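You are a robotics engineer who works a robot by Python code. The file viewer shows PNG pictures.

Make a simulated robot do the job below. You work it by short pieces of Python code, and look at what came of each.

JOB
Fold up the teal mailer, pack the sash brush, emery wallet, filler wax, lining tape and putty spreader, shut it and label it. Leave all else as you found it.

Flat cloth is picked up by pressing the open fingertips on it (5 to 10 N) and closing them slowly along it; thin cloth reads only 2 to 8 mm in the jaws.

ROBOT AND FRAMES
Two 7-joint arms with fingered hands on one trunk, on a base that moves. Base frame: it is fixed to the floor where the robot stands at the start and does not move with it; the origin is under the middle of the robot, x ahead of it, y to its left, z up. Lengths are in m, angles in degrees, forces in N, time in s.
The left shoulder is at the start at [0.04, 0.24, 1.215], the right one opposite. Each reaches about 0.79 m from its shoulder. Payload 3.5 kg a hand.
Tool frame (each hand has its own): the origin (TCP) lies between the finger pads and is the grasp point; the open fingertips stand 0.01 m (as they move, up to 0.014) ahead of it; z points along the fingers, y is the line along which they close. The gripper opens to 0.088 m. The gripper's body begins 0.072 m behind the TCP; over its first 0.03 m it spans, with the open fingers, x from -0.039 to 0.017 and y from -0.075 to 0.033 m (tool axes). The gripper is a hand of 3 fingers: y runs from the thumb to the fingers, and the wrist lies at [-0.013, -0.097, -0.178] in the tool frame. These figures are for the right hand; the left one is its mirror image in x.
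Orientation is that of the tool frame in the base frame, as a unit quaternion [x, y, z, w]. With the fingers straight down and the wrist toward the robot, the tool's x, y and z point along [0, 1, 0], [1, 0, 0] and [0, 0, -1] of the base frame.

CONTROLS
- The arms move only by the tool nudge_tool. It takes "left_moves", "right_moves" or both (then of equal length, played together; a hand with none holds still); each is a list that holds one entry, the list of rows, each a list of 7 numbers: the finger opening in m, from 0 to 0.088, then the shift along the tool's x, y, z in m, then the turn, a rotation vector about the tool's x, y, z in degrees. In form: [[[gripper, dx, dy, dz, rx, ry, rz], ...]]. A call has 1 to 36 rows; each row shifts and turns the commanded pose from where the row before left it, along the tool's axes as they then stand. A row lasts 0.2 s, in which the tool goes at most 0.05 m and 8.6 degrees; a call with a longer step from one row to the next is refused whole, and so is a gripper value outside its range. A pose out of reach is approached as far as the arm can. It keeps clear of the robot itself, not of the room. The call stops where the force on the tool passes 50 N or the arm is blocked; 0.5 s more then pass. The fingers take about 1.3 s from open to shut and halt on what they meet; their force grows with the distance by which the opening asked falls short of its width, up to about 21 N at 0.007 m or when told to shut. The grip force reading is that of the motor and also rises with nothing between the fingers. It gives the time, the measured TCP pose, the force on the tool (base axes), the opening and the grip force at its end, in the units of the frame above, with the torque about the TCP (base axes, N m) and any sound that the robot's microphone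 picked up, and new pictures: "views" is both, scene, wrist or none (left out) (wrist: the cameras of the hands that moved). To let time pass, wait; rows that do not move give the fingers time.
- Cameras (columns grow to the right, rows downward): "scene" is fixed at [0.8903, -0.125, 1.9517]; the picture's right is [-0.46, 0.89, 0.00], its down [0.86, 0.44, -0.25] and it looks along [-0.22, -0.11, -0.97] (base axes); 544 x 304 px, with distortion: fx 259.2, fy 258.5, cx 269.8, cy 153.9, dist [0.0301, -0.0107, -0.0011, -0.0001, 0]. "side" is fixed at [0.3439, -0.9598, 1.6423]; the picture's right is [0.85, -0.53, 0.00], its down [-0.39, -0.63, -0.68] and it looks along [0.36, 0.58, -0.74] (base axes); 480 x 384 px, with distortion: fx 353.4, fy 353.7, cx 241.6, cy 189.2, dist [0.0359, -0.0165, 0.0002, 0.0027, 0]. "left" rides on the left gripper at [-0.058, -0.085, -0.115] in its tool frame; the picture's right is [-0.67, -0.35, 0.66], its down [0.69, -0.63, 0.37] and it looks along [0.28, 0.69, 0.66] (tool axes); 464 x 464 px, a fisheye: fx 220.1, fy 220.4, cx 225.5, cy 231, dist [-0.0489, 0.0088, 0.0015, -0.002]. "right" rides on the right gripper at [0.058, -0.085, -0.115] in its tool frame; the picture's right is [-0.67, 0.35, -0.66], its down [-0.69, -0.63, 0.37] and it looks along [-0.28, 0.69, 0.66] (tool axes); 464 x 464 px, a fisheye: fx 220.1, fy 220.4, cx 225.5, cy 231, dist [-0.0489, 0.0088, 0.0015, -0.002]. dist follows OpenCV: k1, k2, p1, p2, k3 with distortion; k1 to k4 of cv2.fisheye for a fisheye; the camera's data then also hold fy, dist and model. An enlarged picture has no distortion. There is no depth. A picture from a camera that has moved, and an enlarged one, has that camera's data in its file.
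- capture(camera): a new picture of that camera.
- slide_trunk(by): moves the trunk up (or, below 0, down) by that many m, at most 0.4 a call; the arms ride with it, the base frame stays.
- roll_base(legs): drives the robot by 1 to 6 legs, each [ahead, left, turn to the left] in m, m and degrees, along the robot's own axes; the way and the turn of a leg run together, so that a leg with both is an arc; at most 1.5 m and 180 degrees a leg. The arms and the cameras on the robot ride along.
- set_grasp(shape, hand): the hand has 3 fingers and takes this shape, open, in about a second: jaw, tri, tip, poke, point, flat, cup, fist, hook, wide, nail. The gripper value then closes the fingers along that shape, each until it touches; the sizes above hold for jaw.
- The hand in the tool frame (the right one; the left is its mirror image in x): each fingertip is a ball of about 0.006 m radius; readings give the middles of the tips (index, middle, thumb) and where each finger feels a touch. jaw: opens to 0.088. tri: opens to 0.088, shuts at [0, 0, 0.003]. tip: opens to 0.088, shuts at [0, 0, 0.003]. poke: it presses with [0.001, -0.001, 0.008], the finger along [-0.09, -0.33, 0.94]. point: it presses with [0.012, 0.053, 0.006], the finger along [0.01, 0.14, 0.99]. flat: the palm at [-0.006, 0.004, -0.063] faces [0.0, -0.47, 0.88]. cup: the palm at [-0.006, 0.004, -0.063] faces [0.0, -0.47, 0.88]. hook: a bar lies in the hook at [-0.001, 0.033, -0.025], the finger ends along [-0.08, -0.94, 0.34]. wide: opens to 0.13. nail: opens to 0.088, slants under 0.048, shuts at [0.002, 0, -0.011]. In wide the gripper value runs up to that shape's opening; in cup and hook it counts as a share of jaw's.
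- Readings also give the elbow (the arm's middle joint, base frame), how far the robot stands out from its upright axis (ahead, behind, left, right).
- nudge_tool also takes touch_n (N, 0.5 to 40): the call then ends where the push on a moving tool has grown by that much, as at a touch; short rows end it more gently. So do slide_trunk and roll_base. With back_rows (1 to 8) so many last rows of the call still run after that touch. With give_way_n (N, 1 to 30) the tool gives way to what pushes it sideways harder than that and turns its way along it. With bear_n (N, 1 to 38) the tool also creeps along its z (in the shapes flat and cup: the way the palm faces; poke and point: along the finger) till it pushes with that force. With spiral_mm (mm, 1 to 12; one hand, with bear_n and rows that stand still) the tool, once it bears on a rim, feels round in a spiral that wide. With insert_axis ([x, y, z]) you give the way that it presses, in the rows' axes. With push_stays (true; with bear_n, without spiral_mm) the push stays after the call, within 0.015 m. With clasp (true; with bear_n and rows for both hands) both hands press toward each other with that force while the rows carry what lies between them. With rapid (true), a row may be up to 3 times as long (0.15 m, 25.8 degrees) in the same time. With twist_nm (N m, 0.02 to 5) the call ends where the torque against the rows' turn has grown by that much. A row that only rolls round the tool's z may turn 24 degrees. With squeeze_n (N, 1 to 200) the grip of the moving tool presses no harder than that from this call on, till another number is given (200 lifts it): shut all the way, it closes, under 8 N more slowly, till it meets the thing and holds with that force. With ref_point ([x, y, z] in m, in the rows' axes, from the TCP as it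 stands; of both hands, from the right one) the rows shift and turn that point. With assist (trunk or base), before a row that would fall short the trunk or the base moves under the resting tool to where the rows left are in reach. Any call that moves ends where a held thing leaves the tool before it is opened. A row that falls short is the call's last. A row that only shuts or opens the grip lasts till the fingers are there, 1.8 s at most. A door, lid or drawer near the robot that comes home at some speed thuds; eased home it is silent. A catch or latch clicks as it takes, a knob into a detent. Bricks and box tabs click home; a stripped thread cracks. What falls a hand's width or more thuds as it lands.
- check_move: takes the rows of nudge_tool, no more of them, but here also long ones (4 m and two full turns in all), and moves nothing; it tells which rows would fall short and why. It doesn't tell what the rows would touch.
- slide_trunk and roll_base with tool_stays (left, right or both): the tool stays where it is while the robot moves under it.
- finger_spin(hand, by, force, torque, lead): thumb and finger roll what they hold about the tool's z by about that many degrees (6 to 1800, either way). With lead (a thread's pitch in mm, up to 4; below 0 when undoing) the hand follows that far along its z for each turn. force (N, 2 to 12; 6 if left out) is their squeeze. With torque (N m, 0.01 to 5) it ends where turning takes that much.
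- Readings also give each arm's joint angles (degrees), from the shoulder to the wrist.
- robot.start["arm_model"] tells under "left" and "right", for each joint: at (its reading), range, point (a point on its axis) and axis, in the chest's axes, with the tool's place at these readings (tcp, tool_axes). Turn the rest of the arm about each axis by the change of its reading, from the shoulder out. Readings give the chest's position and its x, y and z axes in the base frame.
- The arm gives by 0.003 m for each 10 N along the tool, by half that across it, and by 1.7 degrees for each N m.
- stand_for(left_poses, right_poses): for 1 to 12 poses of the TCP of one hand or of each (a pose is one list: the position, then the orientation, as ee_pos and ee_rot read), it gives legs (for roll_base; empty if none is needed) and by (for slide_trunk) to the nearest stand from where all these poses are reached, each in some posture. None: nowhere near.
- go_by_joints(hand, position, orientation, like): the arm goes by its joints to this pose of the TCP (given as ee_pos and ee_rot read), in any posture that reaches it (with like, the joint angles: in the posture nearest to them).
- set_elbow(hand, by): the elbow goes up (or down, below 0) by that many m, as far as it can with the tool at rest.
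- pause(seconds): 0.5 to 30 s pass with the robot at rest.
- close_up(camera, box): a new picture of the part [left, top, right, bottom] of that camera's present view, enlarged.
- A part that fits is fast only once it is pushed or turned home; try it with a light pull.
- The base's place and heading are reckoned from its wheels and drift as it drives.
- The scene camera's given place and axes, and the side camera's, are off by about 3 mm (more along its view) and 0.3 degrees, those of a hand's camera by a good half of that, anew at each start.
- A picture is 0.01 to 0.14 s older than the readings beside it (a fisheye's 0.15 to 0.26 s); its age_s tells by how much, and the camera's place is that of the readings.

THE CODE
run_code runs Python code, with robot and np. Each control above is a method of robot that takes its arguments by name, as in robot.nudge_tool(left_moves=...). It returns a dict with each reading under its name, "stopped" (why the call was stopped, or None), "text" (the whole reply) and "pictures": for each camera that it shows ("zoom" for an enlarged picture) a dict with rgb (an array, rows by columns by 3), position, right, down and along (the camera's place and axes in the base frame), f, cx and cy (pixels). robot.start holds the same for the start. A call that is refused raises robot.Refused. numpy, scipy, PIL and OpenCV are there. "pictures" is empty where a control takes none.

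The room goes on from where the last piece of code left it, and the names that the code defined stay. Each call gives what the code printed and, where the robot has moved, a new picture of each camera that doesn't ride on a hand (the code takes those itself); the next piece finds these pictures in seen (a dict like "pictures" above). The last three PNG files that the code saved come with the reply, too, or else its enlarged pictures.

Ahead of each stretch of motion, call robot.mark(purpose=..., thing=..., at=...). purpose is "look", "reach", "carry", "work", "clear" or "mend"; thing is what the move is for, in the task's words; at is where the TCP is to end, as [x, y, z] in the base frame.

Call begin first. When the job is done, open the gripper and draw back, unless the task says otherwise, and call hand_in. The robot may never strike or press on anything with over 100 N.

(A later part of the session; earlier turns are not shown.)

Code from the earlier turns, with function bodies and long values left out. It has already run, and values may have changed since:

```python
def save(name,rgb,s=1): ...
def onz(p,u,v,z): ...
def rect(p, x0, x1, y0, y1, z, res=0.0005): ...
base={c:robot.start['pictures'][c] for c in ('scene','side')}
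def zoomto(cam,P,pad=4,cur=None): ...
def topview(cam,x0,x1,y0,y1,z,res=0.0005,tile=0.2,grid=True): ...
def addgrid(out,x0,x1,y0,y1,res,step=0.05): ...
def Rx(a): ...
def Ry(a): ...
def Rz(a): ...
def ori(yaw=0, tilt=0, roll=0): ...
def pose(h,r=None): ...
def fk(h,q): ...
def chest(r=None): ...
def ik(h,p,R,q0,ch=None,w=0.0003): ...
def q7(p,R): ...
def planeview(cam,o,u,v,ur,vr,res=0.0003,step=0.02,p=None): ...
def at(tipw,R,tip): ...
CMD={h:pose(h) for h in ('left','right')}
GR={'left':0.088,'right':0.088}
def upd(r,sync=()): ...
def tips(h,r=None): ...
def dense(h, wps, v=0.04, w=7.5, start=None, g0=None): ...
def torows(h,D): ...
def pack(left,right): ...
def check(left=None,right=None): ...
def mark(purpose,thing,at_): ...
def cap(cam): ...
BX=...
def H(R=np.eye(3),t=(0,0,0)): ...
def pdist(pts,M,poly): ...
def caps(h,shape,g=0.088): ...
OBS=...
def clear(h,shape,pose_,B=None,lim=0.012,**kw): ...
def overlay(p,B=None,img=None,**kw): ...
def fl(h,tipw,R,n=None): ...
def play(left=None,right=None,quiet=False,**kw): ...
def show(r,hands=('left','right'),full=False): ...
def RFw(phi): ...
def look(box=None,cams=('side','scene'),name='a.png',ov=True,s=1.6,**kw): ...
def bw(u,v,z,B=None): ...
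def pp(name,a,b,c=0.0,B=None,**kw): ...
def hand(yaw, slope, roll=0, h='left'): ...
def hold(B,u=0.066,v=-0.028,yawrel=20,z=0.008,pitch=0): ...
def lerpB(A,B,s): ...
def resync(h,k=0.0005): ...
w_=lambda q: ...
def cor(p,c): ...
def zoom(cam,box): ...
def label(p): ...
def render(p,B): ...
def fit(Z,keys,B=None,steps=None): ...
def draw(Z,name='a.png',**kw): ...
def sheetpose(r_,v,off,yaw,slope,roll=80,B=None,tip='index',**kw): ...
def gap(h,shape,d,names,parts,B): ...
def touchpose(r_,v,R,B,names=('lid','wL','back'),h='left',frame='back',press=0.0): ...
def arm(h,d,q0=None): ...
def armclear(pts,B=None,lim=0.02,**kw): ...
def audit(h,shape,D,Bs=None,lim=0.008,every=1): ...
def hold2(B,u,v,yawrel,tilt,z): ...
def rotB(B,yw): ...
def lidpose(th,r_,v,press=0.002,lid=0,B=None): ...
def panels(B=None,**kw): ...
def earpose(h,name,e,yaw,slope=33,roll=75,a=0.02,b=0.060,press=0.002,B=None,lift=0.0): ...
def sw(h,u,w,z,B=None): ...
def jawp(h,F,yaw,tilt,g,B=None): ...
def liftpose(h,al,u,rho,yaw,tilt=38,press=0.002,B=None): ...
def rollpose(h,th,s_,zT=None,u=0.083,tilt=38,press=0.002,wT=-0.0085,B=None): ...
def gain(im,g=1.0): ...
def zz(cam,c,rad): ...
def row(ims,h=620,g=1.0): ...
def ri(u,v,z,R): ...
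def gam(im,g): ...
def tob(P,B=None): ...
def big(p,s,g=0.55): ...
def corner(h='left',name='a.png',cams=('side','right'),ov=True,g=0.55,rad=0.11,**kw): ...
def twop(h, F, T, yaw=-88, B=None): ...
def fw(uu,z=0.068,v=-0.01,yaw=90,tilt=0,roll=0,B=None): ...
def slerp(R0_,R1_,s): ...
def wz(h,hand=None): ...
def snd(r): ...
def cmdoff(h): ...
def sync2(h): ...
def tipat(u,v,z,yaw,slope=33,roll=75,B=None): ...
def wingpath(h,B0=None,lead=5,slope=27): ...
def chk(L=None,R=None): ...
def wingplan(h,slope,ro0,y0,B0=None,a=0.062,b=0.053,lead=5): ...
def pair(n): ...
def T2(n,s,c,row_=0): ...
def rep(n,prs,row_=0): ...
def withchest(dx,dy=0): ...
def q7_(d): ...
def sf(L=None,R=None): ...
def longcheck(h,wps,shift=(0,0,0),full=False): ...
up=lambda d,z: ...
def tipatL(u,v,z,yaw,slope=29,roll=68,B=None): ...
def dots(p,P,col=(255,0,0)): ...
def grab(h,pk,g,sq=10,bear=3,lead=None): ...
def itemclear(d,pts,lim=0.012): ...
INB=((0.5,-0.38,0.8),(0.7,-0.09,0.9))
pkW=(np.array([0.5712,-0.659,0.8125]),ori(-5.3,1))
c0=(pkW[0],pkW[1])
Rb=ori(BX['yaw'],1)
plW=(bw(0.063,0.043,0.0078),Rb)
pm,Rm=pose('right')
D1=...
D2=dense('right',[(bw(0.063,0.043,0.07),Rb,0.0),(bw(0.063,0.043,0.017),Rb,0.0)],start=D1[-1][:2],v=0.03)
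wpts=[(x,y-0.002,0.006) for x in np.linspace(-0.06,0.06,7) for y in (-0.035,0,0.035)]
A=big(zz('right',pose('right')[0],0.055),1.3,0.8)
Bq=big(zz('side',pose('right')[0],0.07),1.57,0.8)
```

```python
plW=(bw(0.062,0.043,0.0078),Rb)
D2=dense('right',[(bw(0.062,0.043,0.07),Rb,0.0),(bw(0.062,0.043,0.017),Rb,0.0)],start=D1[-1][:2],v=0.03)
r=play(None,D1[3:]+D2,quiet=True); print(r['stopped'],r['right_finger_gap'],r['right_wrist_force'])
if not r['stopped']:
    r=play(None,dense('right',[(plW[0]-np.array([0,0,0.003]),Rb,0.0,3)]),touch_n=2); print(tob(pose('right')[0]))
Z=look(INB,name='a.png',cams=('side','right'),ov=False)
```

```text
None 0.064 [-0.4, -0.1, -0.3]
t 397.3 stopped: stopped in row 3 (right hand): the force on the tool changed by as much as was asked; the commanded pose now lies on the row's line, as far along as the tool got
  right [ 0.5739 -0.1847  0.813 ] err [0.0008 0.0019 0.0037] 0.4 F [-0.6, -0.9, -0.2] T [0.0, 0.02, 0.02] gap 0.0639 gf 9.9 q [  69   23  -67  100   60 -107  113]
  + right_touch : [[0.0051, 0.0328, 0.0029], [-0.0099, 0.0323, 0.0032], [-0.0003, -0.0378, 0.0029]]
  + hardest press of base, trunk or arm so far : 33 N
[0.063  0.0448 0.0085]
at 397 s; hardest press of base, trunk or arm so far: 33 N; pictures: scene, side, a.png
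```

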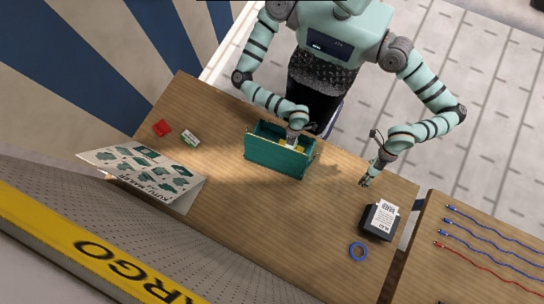

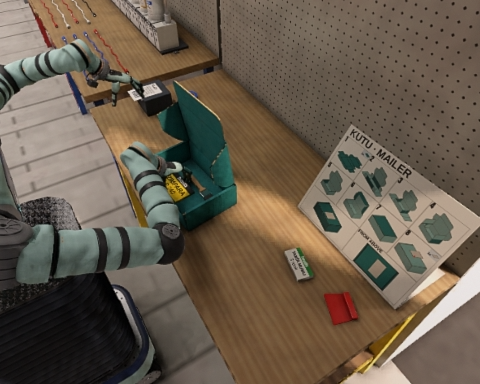

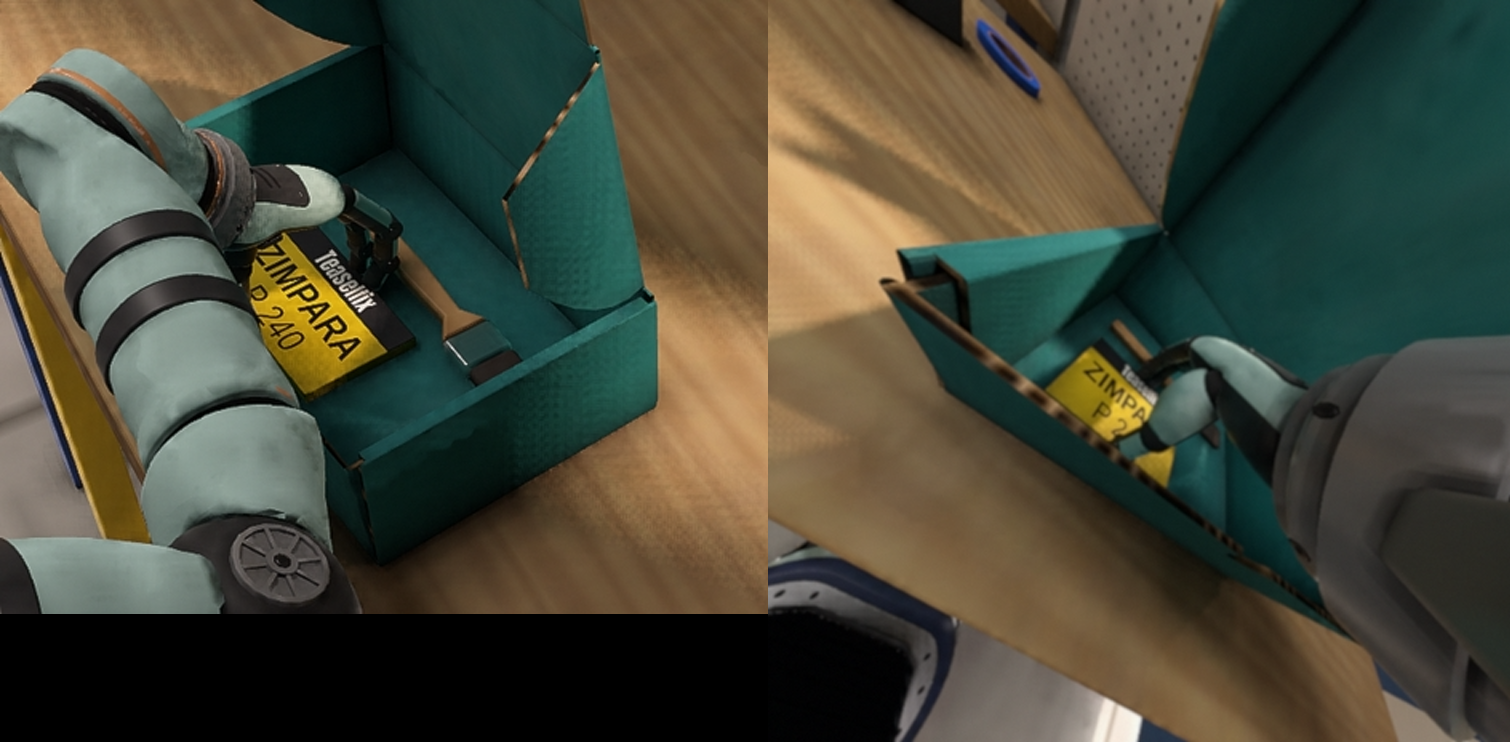

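```python
sync2('right'); p,R=CMD['right']; del OBS['wallet']; del OBS['brush']
pkX=(np.array([0.7335,-0.6203,0.8125]),ori(-14.3,1.3))
DR=dense('right',[(p,R,0.077,2),(p+np.array([0,0,0.018]),R,0.077,1),(bw(0.061,0.043,0.07),R,0.07),(bw(0.055,0.03,0.112),R,0.062),(bw(0.018,-0.07,0.118),R,0.062),(bw(0.016,-0.19,0.118),R,0.062),(np.array([0.63,-0.55,0.905]),ori(-5,1),0.064),up(pkX,0.04)+(0.064,)],v=0.045)
audit('right','jaw',DR[2:],lim=0.008); print(chk(None,DR+dense('right',[pkX],start=DR[-1][:2])))
```

```text
0 [] [] [  71   24  -65  102   62 -110  114] 0.0 elb [ 0.43 -0.49  0.98]
1 [] [] [  75   25  -62  105   70 -116  117] 0.0 elb [ 0.44 -0.49  1.01]
2 [] [] [  79   28  -60  110   79 -122  121] 0.0 elb [ 0.45 -0.5   1.03]
3 [] [] [  76   35  -59  116   81 -122  122] 0.0 elb [ 0.44 -0.54  1.03]
4 [] [] [  74   41  -57  123   82 -122  121] 0.0 elb [ 0.43 -0.57  1.04]
5 [] [] [  70   47  -54  128   83 -120  119] 0.0 elb [ 0.42 -0.61  1.04]
6 [] [] [  66   54  -50  131   82 -115  112] 0.0 elb [ 0.39 -0.64  1.04]
7 [] [] [  60   61  -45  132   80 -108  104] 0.0 elb [ 0.36 -0.67  1.04]
8 [] [] [  55   68  -40  132   79 -100   95] 0.0 elb [ 0.33 -0.7   1.05]
9 [] [] [ 51  71 -37 128  78 -95  90] 0.0 elb [ 0.32 -0.71  1.06]
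10 [] [] [ 49  73 -35 122  77 -90  85] 0.0 elb [ 0.31 -0.72  1.06]
11 [] [] [ 48  74 -34 117  76 -86  80] 0.0 elb [ 0.3  -0.72  1.06]
12 [] [] [ 47  74 -33 110  76 -83  75] 0.0 elb [ 0.3  -0.73  1.06]
13 [] [] [ 48  71 -34 103  74 -81  72] 0.0 elb [ 0.31 -0.72  1.05]
14 [] [] [ 50  68 -35  95  72 -78  68] 0.0 elb [ 0.32 -0.71  1.04]
15 [] [] [ 52  64 -36  85  70 -75  64] 0.0 elb [ 0.34 -0.69  1.03]
16 [] [] [ 55  60 -37  75  68 -72  59] 0.0 elb [ 0.35 -0.68  1.03]
every row is in reach
at 397 s; hardest press of base, trunk or arm so far: 33 N; pictures: scene, side
```

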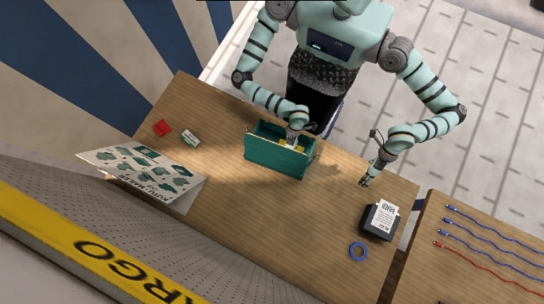

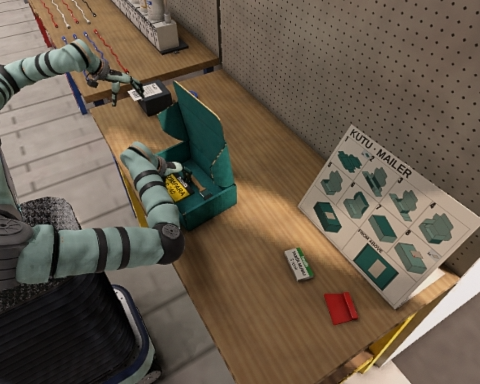

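```python
mark('clear','emery wallet',DR[5][0]); r=play(None,DR[:5],quiet=True); print(r['stopped'])
mark('reach','filler wax',pkX[0]); r=play(None,DR[5:])
A=big(zz('right',(0.7343,-0.6206,0.81),0.06),1.3,0.8)
WX=[(0.7242,-0.572,0.813),(0.7669,-0.5828,0.813),(0.7446,-0.6692,0.813),(0.7017,-0.6583,0.813)]
Z=look(INB,name='b.png',cams=('side',),s=1.57); save('a.png',row([dots(A,WX),Z['side']['rgb']],h=600))
```

```text
None
t 402.9 stopped: None
  right [ 0.7346 -0.6212  0.8502] err [ 0.0011 -0.0009 -0.0023] 0.7 F [-0.8, -0.1, 0.7] T [0.01, -0.03, -0.01] gap 0.0641 gf 0.2 q [ 54  59 -34  75  67 -74  59]
  + hardest press of base, trunk or arm so far : 33 N
at 403 s; hardest press of base, trunk or arm so far: 33 N; pictures: scene, side, b.png, a.png
```

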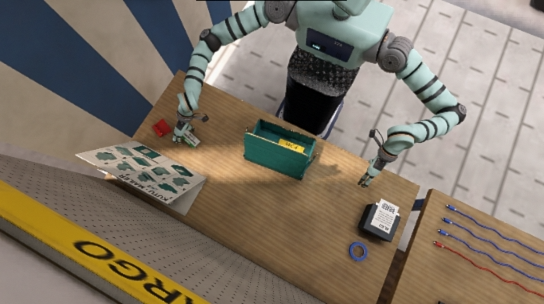

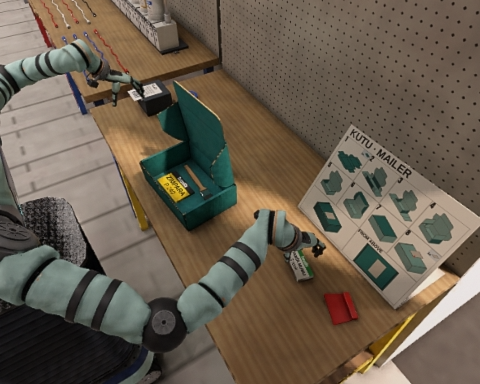

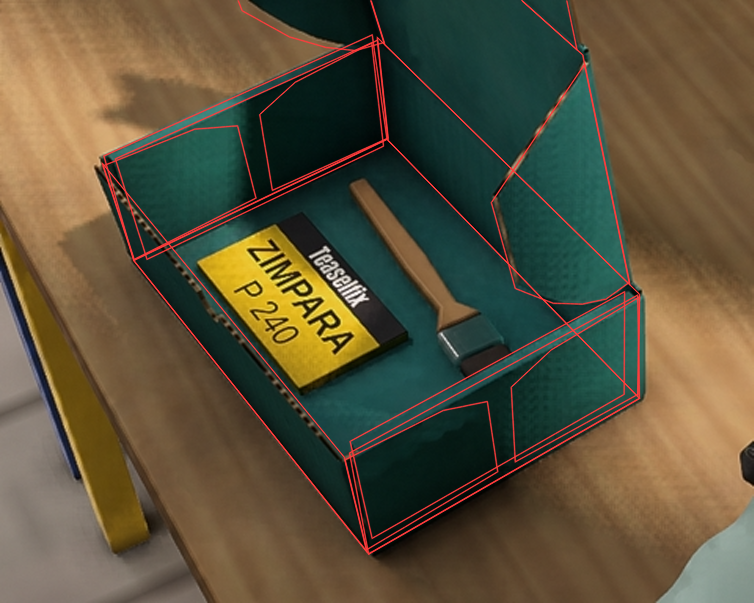

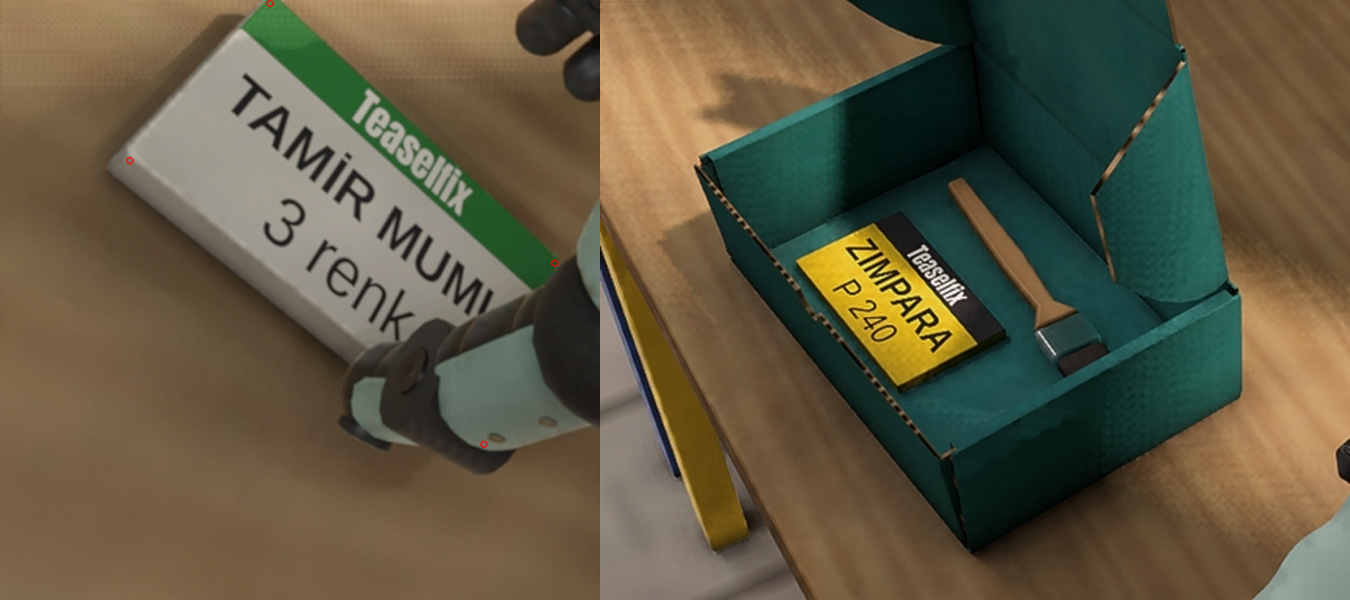

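```python
for px in [(197,261),(302,213),(408,333),(300,389),(358,183),(440,331),(478,314)]: print(tob(onz(Z['side'],px[0],px[1],0.813)).round(4))
r=grab('right',(np.array([0.7345,-0.6203,0.812]),pkX[1]),0.064,sq=10)
A=big(zz('right',pose('right')[0],0.055),1.3,0.8); Bq=big(zz('side',pose('right')[0],0.07),1.57,0.8); save('a.png',row([A['rgb'],Bq['rgb']],h=600))
```

```text
[0.0264 0.0994 0.0085]
[0.0946 0.0972 0.0085]
[ 0.0938 -0.0218  0.0085]
[ 0.025  -0.0212  0.0085]
[0.1343 0.0993 0.0085]
[ 0.1088 -0.0313  0.0085]
[ 0.1329 -0.0333  0.0085]
t 406.8 stopped: None
  right [ 0.7323 -0.6204  0.8094] err [-0.0022 -0.0001 -0.0026] 0.5 F [-0.9, 0.9, 1.5] T [0.01, 0.08, -0.02] gap 0.0391 gf 9.7 q [ 52  56 -35  72  62 -69  57]
  + left_mean force : [0.12, 0.03, 0.25]
  + right_mean force : [-0.47, -0.16, 2.75]
  + right_touch : [[0.0041, 0.0184, 0.0023], [-0.0088, 0.0183, 0.0031], [0.0, -0.029, 0.004]]
  + hardest press of base, trunk or arm so far : 33 N
[[ 0.7547 -0.6206  0.8062]
 [ 0.7516 -0.635   0.8061]
 [ 0.7027 -0.6128  0.8069]]
at 407 s; hardest press of base, trunk or arm so far: 33 N; pictures: scene, side, a.png
```

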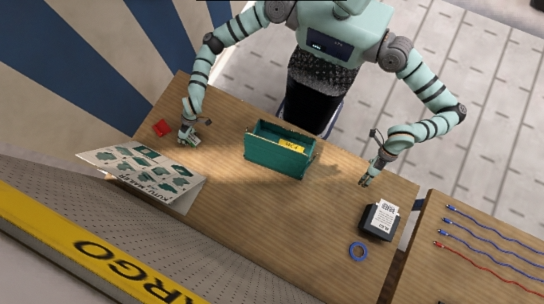

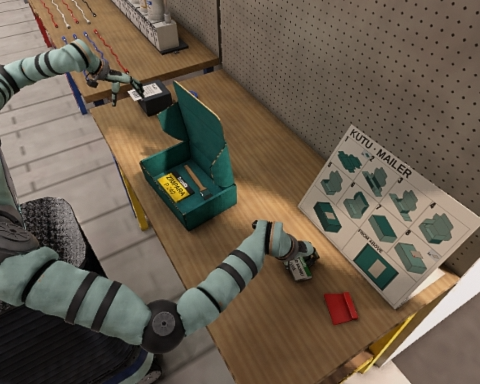

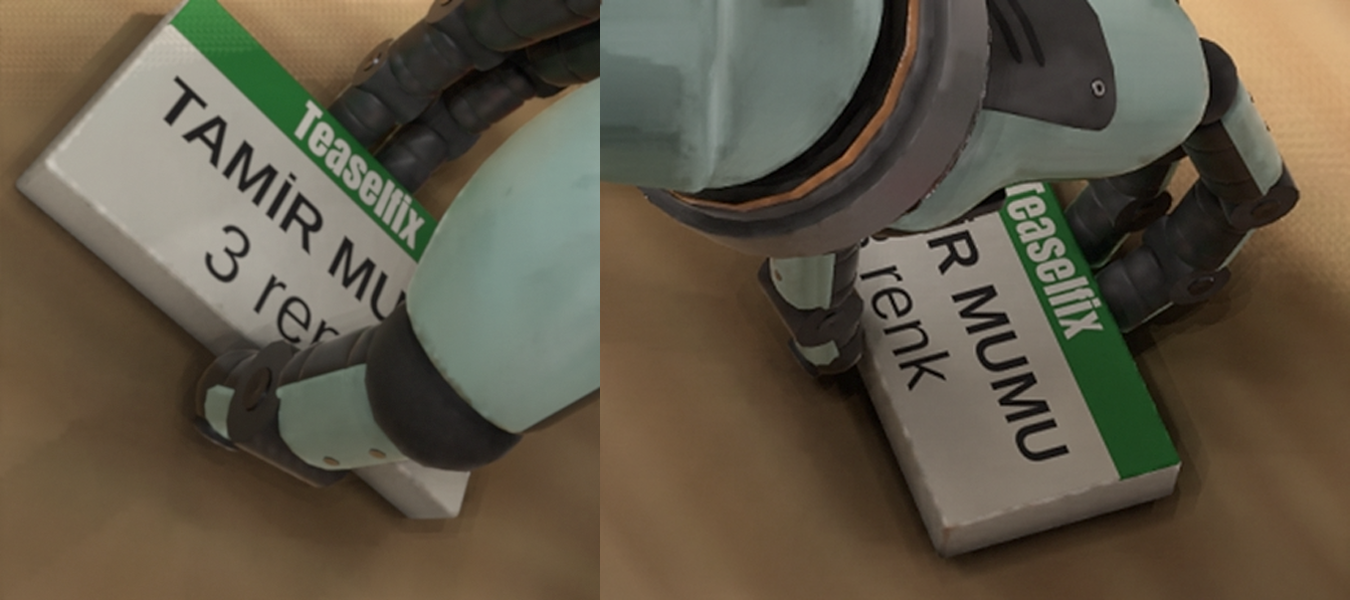

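```python
GR['right']=0.0; del OBS['wax']
Rb=ori(BX['yaw'],1.3); plX=(bw(0.065,0.04,0.0148),Rb)
pm,Rm=pose('right')
D1=dense('right',[(pm+np.array([0,0,0.012]),None,0.0,2),(pm+np.array([-0.04,0.03,0.06]),None,0.0),(np.array([0.61,-0.53,0.92]),ori(-3,1.3),0.0),(bw(0.016,-0.19,0.122),Rb,0.0),(bw(0.02,-0.07,0.122),Rb,0.0),(bw(0.06,0.032,0.108),Rb,0.0)],v=0.042)
D2=dense('right',[(bw(0.065,0.04,0.07),Rb,0.0),(bw(0.065,0.04,0.024),Rb,0.0)],start=D1[-1][:2],v=0.03)
xpts=[(x,y-0.005,0.006) for x in np.linspace(-0.045,0.045,5) for y in (-0.022,0.022)]
c1=[clear('right','jaw',(d[0],d[1],0.045),lim=0.008) for d in D1[3:]+D2]; c2=[itemclear(d,xpts) for d in D1+D2]; ck=chk(None,D1+D2); print(c1,c2,ck)
if not any(c1) and not any(c2) and ck.startswith('every'):
    mark('carry','filler wax',plX[0])
    r=play(None,D1+D2,quiet=True); print(r['stopped'],r['right_finger_gap'],r['right_wrist_force'])
    if not r['stopped']:
        r=play(None,dense('right',[(plX[0]-np.array([0,0,0.003]),Rb,0.0,3)]),touch_n=2); print(tob(pose('right')[0]))
Z=look(INB,name='a.png',cams=('side','right'),ov=False)
```

```text
[[], [], [], [], [], [], [], [], [], [], [], [], [], [], [], [], []] [[], [], [], [], [], [], [], [], [], [], [], [], [], [], [], [], [], [], [], []] every row is in reach
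None 0.0377 [0.1, 0.3, -0.9]
t 413.3 stopped: stopped in row 3 (right hand): the force on the tool changed by as much as was asked; the commanded pose now lies on the row's line, as far along as the tool got
  right [ 0.577  -0.1892  0.8212] err [0.0006 0.     0.0049] 0.4 F [-0.9, -0.4, 0.0] T [-0.02, 0.0, -0.02] gap 0.0375 gf 9.9 q [  69   23  -65  101   60 -108  113]
  + right_touch : [[0.0051, 0.0182, 0.0035], [-0.0092, 0.018, 0.0032], [-0.0009, -0.027, 0.0029]]
  + hardest press of base, trunk or arm so far : 33 N
[0.0656 0.04   0.0167]
at 413 s; hardest press of base, trunk or arm so far: 33 N; pictures: scene, side, a.png
```

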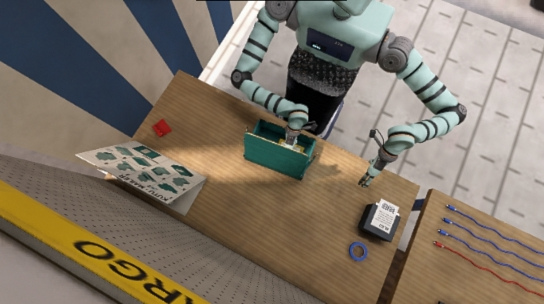

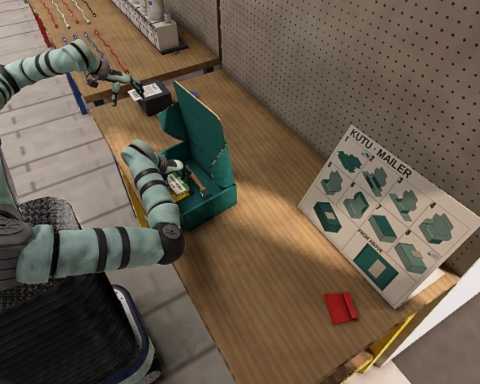

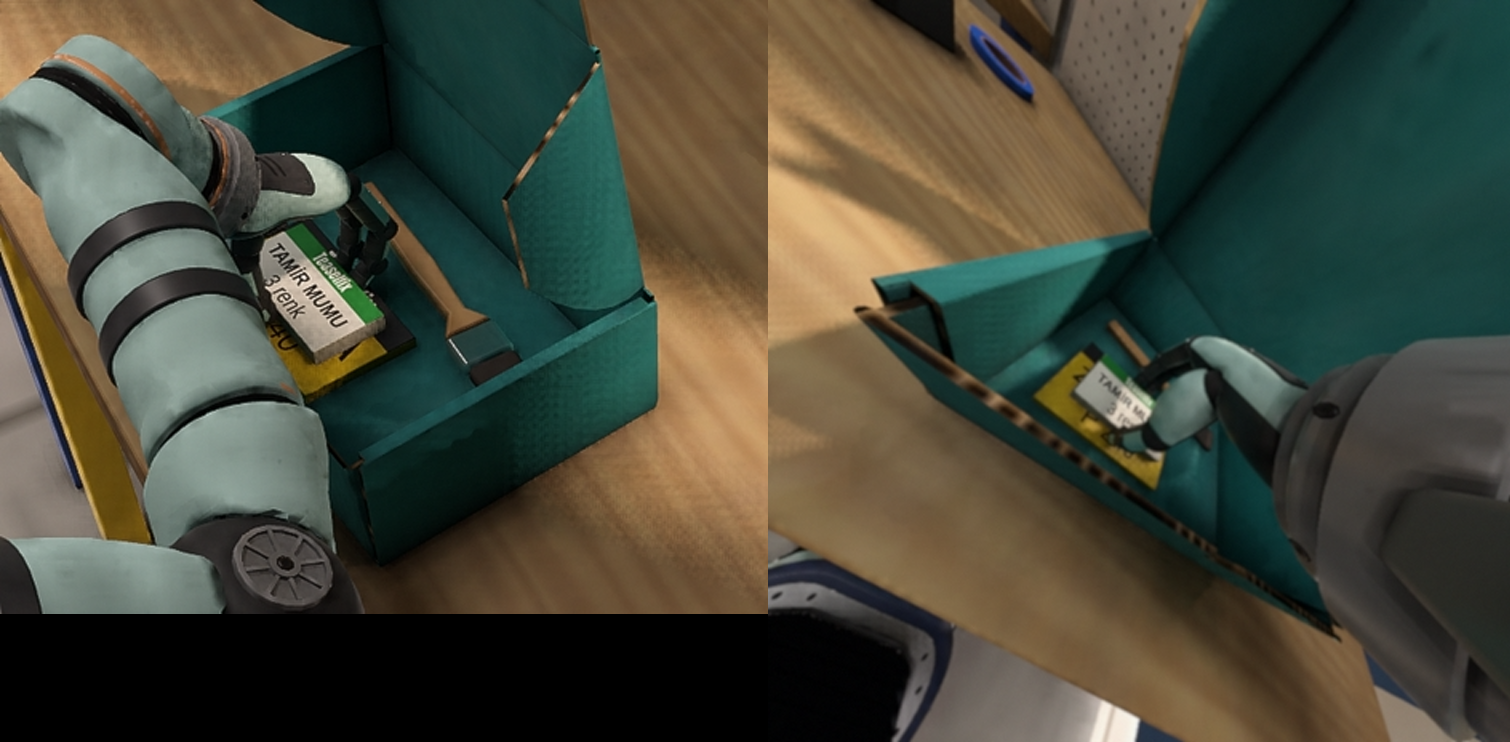

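```python
sd=base['side'] if 'rgb' in base['side'] else None
Cd=big(zz('side',(0.87,-0.62,0.85),0.2),1.6,0.9); Cs=big(zz('scene',(0.87,-0.62,0.85),0.22),1.9,0.9)
E=[(0.85,y,0.803) for y in np.arange(-0.85,-0.44,0.05)]
save('a.png',np.hstack([dots(Cd,E)[:570],dots(Cs,E)[:570]]))
sync2('right'); p,R=CMD['right']; DXB=0.08
pkS=(np.array([0.771,-0.7765,0.812]),ori(-22.8,0)); pkT=(np.array([0.8316,0.253,0.812]),ori(15,1))
DR=dense('right',[(p,R,0.056,2),(p+np.array([0,0,0.02]),R,0.056,1),(bw(0.062,0.038,0.07),R,0.05),(bw(0.055,0.028,0.112),R,0.045),(bw(0.02,-0.07,0.118),R,0.045),(bw(0.02,-0.19,0.118),R,0.045),(np.array([0.61,-0.56,0.91]),ori(-8,1),0.045),(pkS[0]+np.array([-DXB,0,0.055]),pkS[1],0.045)],v=0.045)
DL=dense('left',[(None,None,0.088,8),(pkT[0]+np.array([-DXB,0,0.115]),pkT[1],0.088,10)])
print([clear('right','jaw',d,lim=0.006) for d in DR[2:]]); audit('left','jaw',DL[8:],every=3,lim=0.03); print(chk(DL,DR))
```

```text
[[], [], [], [], [], [], [], [], [], [], [], [], [], [], [], [], [], [], []]
0 [] [] [ 30  73  -5 119  87 -96  68] 0.0 elb [0.25 0.29 1.04]
3 [] [] [ 39  68  -9 103  83 -94  60] 0.0 elb [0.28 0.28 1.02]
6 [] [] [ 48  62 -13  84  77 -91  51] 0.0 elb [0.32 0.25 1.02]
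9 [] [] [ 61  55 -16  59  70 -83  39] 0.0 elb [0.37 0.21 1.04]
every row is in reach
at 413 s; hardest press of base, trunk or arm so far: 33 N; pictures: scene, side, a.png
```

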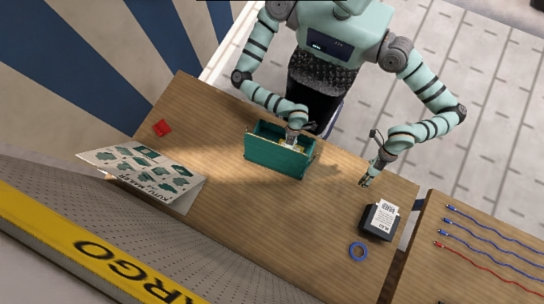

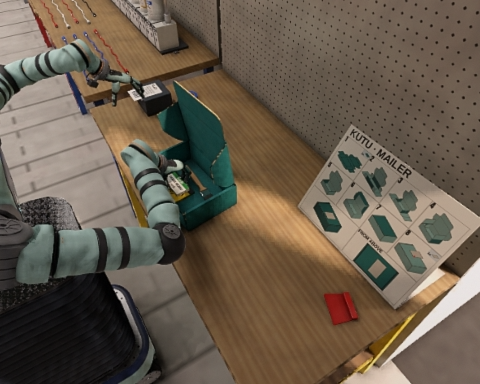

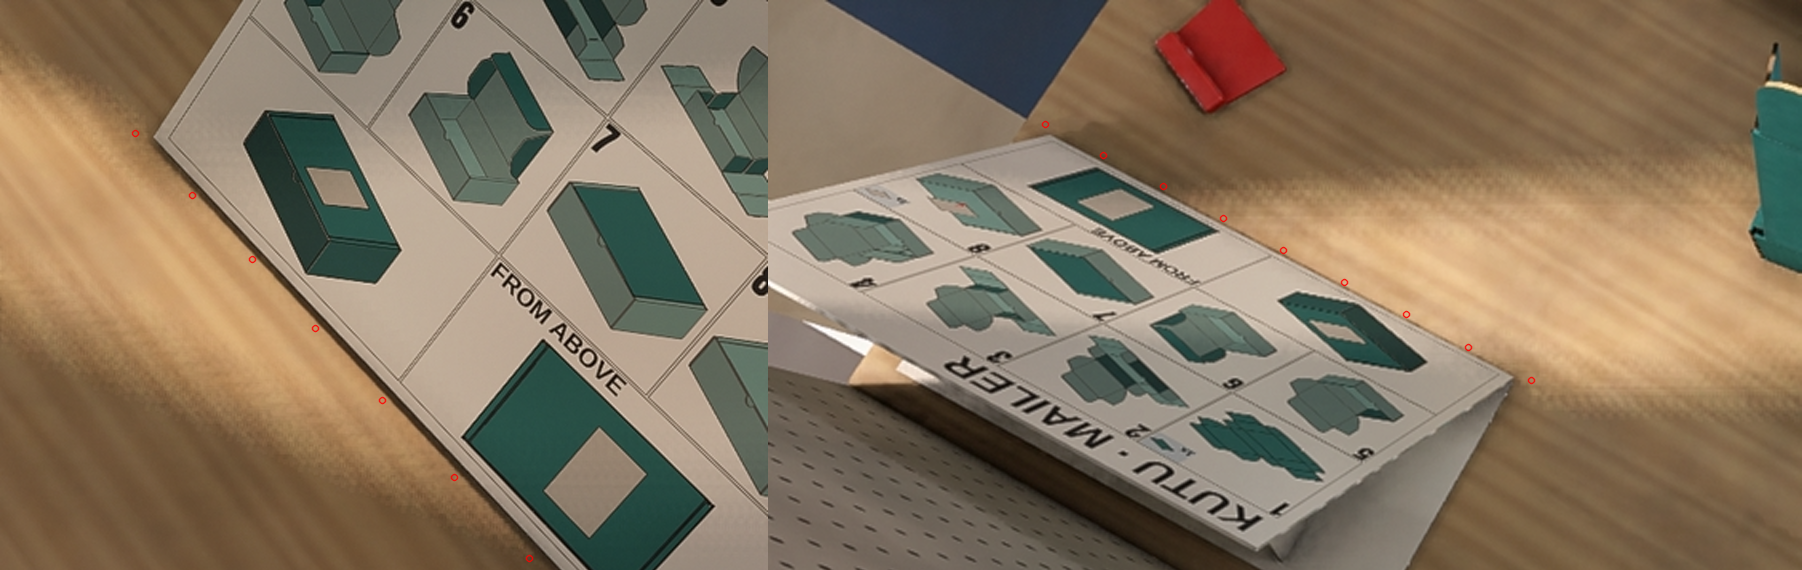

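```python
mark('clear','filler wax',DR[5][0]); r=play(None,DR[:5],quiet=True); print(r['stopped'])
mark('reach','lining tape (left hand); putty spreader (right hand)',pkT[0]); r=play(DL[5:],DR[5:],quiet=True); print(r['stopped'])
r=upd(robot.roll_base(legs=[[DXB,0,0]]),sync=('left','right')); sync2('left'); sync2('right'); show(r); print(r['robot x, y, heading'],r['chest position'])
ang=np.radians(np.arange(0,360,30)); RING=[(0.8316+0.0361*np.cos(t),0.253+0.0361*np.sin(t),0.8125) for t in ang]
SP=[(0.7382,-0.72,0.804),(0.7072,-0.7909,0.804),(0.7787,-0.7448,0.8105),(0.7889,-0.7486,0.8105),(0.7534,-0.8041,0.8105),(0.7638,-0.8086,0.8105)]
A=big(zz('left',(0.8316,0.253,0.81),0.055),1.4,0.8); Bq=big(zz('right',(0.76,-0.77,0.81),0.055),1.4,0.8)
save('a.png',np.hstack([dots(A,RING),dots(Bq,SP)]))
```

```text
None
None
t 421.8 stopped: None
  left [0.8312 0.253  0.9275] err [-0.0001 -0.0006 -0.0001] 0.0 F [0.5, -0.1, 0.9] T [0.0, 0.0, -0.01] gap 0.0869 gf 0.1 q [ 61  56 -17  58  71 -83  38]
  right [ 0.7688 -0.774   0.865 ] err [ 0.0005 -0.0005  0.001 ] 0.0 F [0.2, 0.7, 0.4] T [0.0, -0.02, -0.02] gap 0.0449 gf 0.1 q [ 46  70 -26  66  77 -68  45]
  + hardest press of base, trunk or arm so far : 33 N
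[0.1523, -0.2233, 0.4] [0.1836, -0.227, 1.1157]
at 422 s; hardest press of base, trunk or arm so far: 33 N; pictures: scene, side, a.png
```

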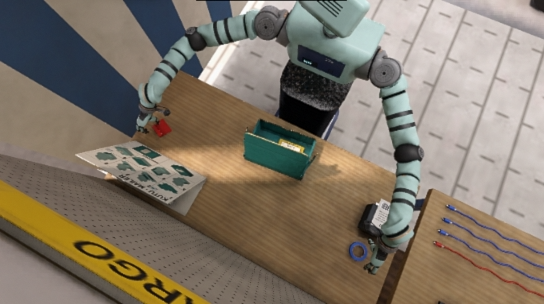

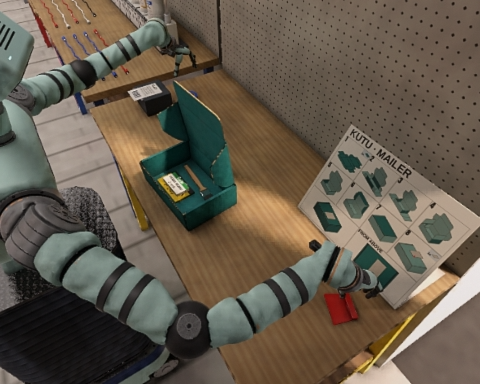

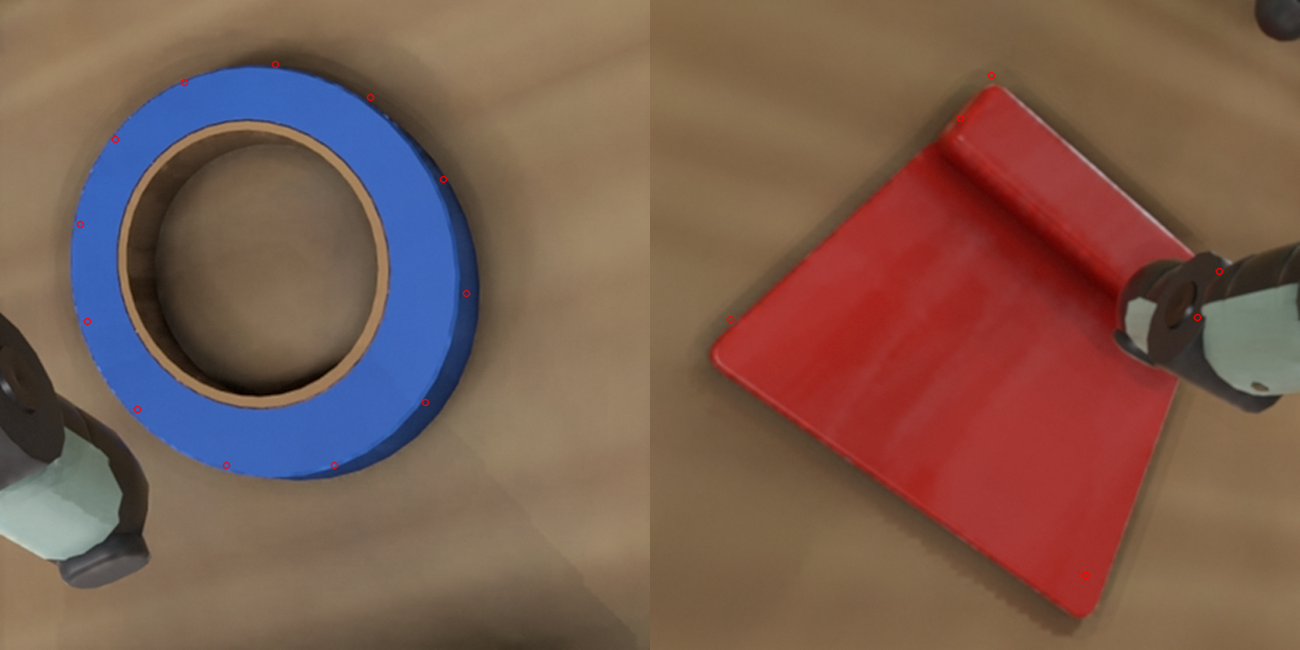

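```python
pkT=(np.array([0.8315,0.253,0.812]),ori(15,1))
audit('left','jaw',[up(pkT,0.05)+(0.088,),pkT+(0.088,)],lim=0.03); print(chk(dense('left',[pkT]),None))
mark('reach','lining tape',pkT[0])
r=grab('left',pkT,0.088,sq=10)
A=big(zz('left',pose('left')[0],0.055),1.3,0.8); Bq=big(zz('side',pose('left')[0],0.07),1.57,0.8); save('a.png',row([A['rgb'],Bq['rgb']],h=600))
```

```text
0 [] [] [ 57  52 -19  55  66 -72  35] 0.0 elb [0.45 0.21 1.01]
1 ['flange-DISP 24', 'index-TABLE 1', 'middle-TABLE 0', 'thumb-TABLE 0'] [] [ 55  49 -20  49  62 -64  31] 0.0 elb [0.45 0.2  1.  ]
every row is in reach
t 424.6 stopped: None
  left [0.8316 0.2536 0.8089] err [ 0.0001  0.0006 -0.0031] 0.4 F [0.8, -0.3, 3.9] T [0.06, -0.1, -0.01] gap 0.0791 gf 0.1 q [ 55  49 -19  49  62 -63  30]
  + left_mean force : [0.42, 0.14, 2.4]
  + left_touch : [None, [0.0078, 0.0434, 0.0101], [0.0003, -0.0446, 0.0076]]
  + right_mean force : [-0.33, 0.03, 0.24]
  + hardest press of base, trunk or arm so far : 33 N
[[0.8774 0.2614 0.8071]
 [0.8702 0.2728 0.8069]
 [0.7879 0.2415 0.8062]]
at 425 s; hardest press of base, trunk or arm so far: 33 N; pictures: scene, side, a.png
```

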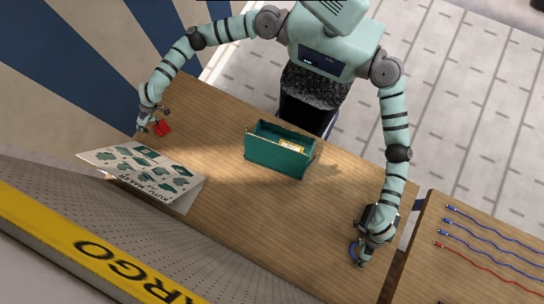

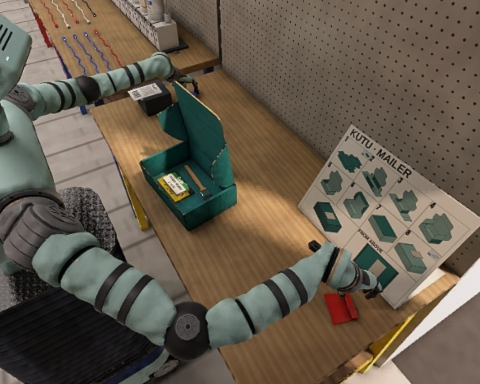

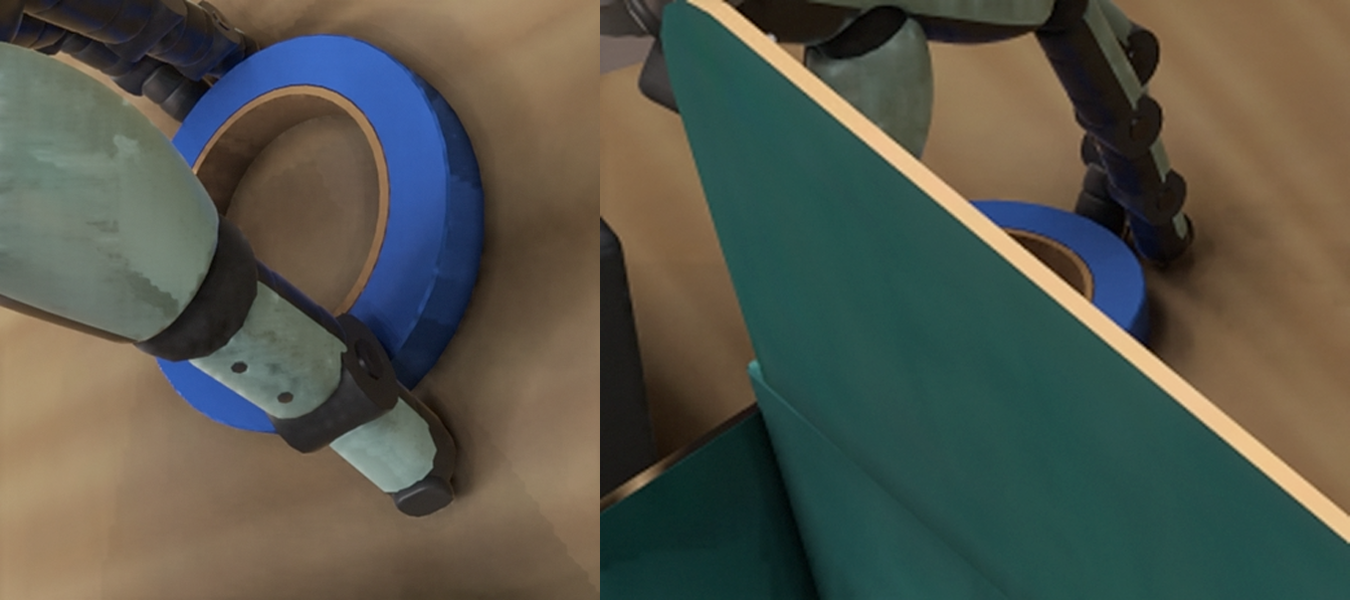

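```python
pm,Rm=pose('left'); print(CMD['left'][0]-pm)
c0=(pm+np.array([0,0,0.001]),CMD['left'][1],0.0)
r=play([c0]*4); print(tips('left').round(4))
A=big(zz('left',pose('left')[0],0.055),1.3,0.8); save('a.png',A['rgb'])
```

```text
[-0.0005  0.0001 -0.0027]
t 426.0 stopped: None
  left [0.8319 0.2527 0.8098] err [ 0.0003 -0.0009 -0.0001] 0.1 F [-0.1, 0.0, -0.3] T [-0.02, 0.0, 0.0] gap 0.0701 gf 9.9 q [ 55  49 -19  49  62 -64  30]
  + left_mean force : [-0.48, -0.39, -0.13]
  + left_touch : [[-0.0057, 0.0341, 0.0005], [0.0092, 0.0338, 0.0025], [0.0004, -0.0352, 0.0015]]
  + right_mean force : [0.0, -0.07, 0.04]
  + hardest press of base, trunk or arm so far : 33 N
[[0.8708 0.2577 0.8053]
 [0.866  0.2707 0.8074]
 [0.7937 0.2423 0.8057]]
at 426 s; hardest press of base, trunk or arm so far: 33 N; pictures: scene, side, a.png
```

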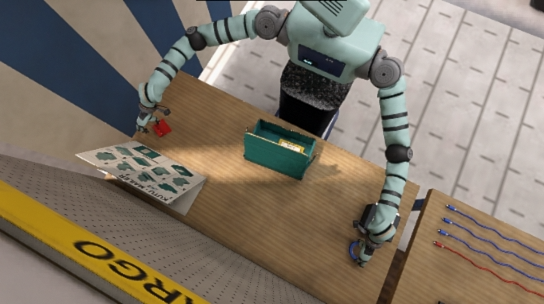

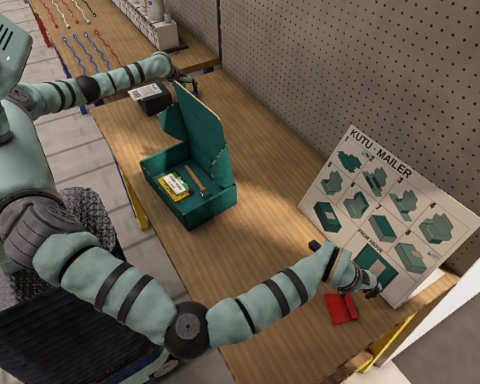

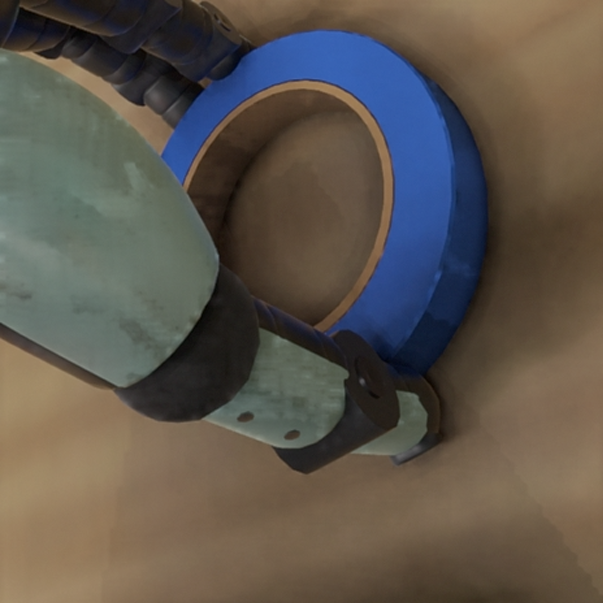

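```python
GR['left']=0.0
Rb=ori(BX['yaw']-24,1); plT=(bw(0.058,-0.066,0.0083),Rb)
pm,Rm=pose('left')
D1=dense('left',[(pm+np.array([0,0,0.012]),None,0.0,2),(pm+np.array([-0.005,-0.03,0.075]),None,0.0),(np.array([0.73,0.11,0.925]),ori(6,1),0.0),(np.array([0.57,0.0,0.93]),ori(-6,1),0.0),(bw(0.012,0.16,0.124),ori(-10,1),0.0),(bw(0.016,0.06,0.124),ori(-14,1),0.0),(bw(0.05,-0.055,0.112),Rb,0.0)],v=0.042)
D2=dense('left',[(bw(0.058,-0.066,0.075),Rb,0.0),(bw(0.058,-0.066,0.018),Rb,0.0)],start=D1[-1][:2],v=0.03)
tpts=[(0.036*np.cos(t),0.036*np.sin(t),0.006) for t in ang]
audit('left','jaw',[(d[0],d[1],0.072) for d in D1[2:]+D2]+[plT+(0.082,)],lim=0.012); print([itemclear(d,tpts) for d in D1+D2]); print(chk(D1+D2,None))
```

```text
0 [] [] [ 55  51 -19  58  64 -73  38] 0.0 elb [0.44 0.2  1.  ]
1 [] [] [ 56  53 -18  63  66 -79  44] 0.0 elb [0.44 0.21 1.01]
2 [] [] [ 51  55 -18  76  68 -85  51] 0.0 elb [0.43 0.22 1.01]
3 [] [] [ 48  57 -17  86  71 -90  57] 0.0 elb [0.41 0.23 1.  ]
4 [] [] [ 46  59 -17  96  74 -94  63] 0.0 elb [0.4  0.24 1.  ]
5 [] [] [ 45  61 -18 104  77 -98  69] 0.0 elb [0.39 0.25 1.01]
6 [] [] [  42   63  -17  113   79 -100   74] 0.0 elb [0.38 0.26 1.01]
7 [] [] [  39   65  -17  121   80 -102   79] 0.0 elb [0.37 0.26 1.01]
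8 [] [] [  38   66  -18  129   82 -104   84] 0.0 elb [0.36 0.27 1.01]
9 [] [] [  37   67  -19  136   83 -107   89] 0.0 elb [0.36 0.27 1.02]
10 [] [] [  31   31   -1  142  103 -160  100] 0.001 elb [0.36 0.15 0.88]
11 [] [] [  35   37   -9  142  113 -162  114] 0.006 elb [0.38 0.17 0.9 ]
12 [] [] [  42   41  -17  142  121 -162  125] 0.01 elb [0.41 0.18 0.93]
13 [] [] [  50   43  -27  142  126 -162  135] 0.013 elb [0.44 0.18 0.96]
14 [] [] [  56   40  -36  142  121 -162  141] 0.01 elb [0.46 0.15 0.97]
15 [] [] [  59   36  -43  142  114 -162  144] 0.006 elb [0.48 0.13 0.97]
16 [] [] [  59   31  -46  142  105 -162  143] 0.0 elb [0.48 0.1  0.95]
17 [] [] [  58   22  -46  135   98 -162  136] 0.0 elb [0.48 0.06 0.93]
18 [] [] [  58   15  -46  127   87 -155  124] 0.0 elb [0.47 0.02 0.93]
19 [] [] [  61   11  -48  118   77 -145  115] 0.0 elb [ 0.48 -0.    0.93]
20 [] [] [  60   11  -50  116   71 -138  110] 0.0 elb [0.48 0.   0.93]
21 [] [] [  60   12  -52  114   65 -131  107] 0.0 elb [0.47 0.   0.93]
22 [] ['arm-sL 19'] [  58   13  -56  112   59 -124  104] 0.0 elb [0.47 0.01 0.92]
23 ['index-floor 10', 'index-TABLE 12', 'middle-floor 9', 'middle-TABLE 11', 'thumb-floor 9', 'thumb-TABLE 11'] ['arm-front 12', 'arm-eFL 14', 'arm-sL 9', 'arm-iL 13'] [  57   14  -59  110   54 -117  102] 0.0 elb [0.46 0.02 0.91]
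24 ['index-floor 1', 'index-TABLE 2', 'middle-floor -0', 'middle-TABLE 1', 'thumb-floor -1', 'thumb-front 8', 'thumb-TABLE 1'] ['arm-front 9', 'arm-eFL 10', 'arm-sL 6', 'arm-iL 9'] [  56   15  -60  109   52 -115  101] 0.0 elb [0.46 0.02 0.91]
[[], [], [], [], [], [], [], [], [], [], [], [], [], [], [], [], [], [], [], [], [], [], [], [], [], ['floor 12']]
left hand would fall short: row 14, 15, 16 (row 14: joint 4 at its end (1 is at the shoulder); short by 0.024 m and 1.0 degrees; another posture of th
at 426 s; hardest press of base, trunk or arm so far: 33 N; pictures: scene, side
```

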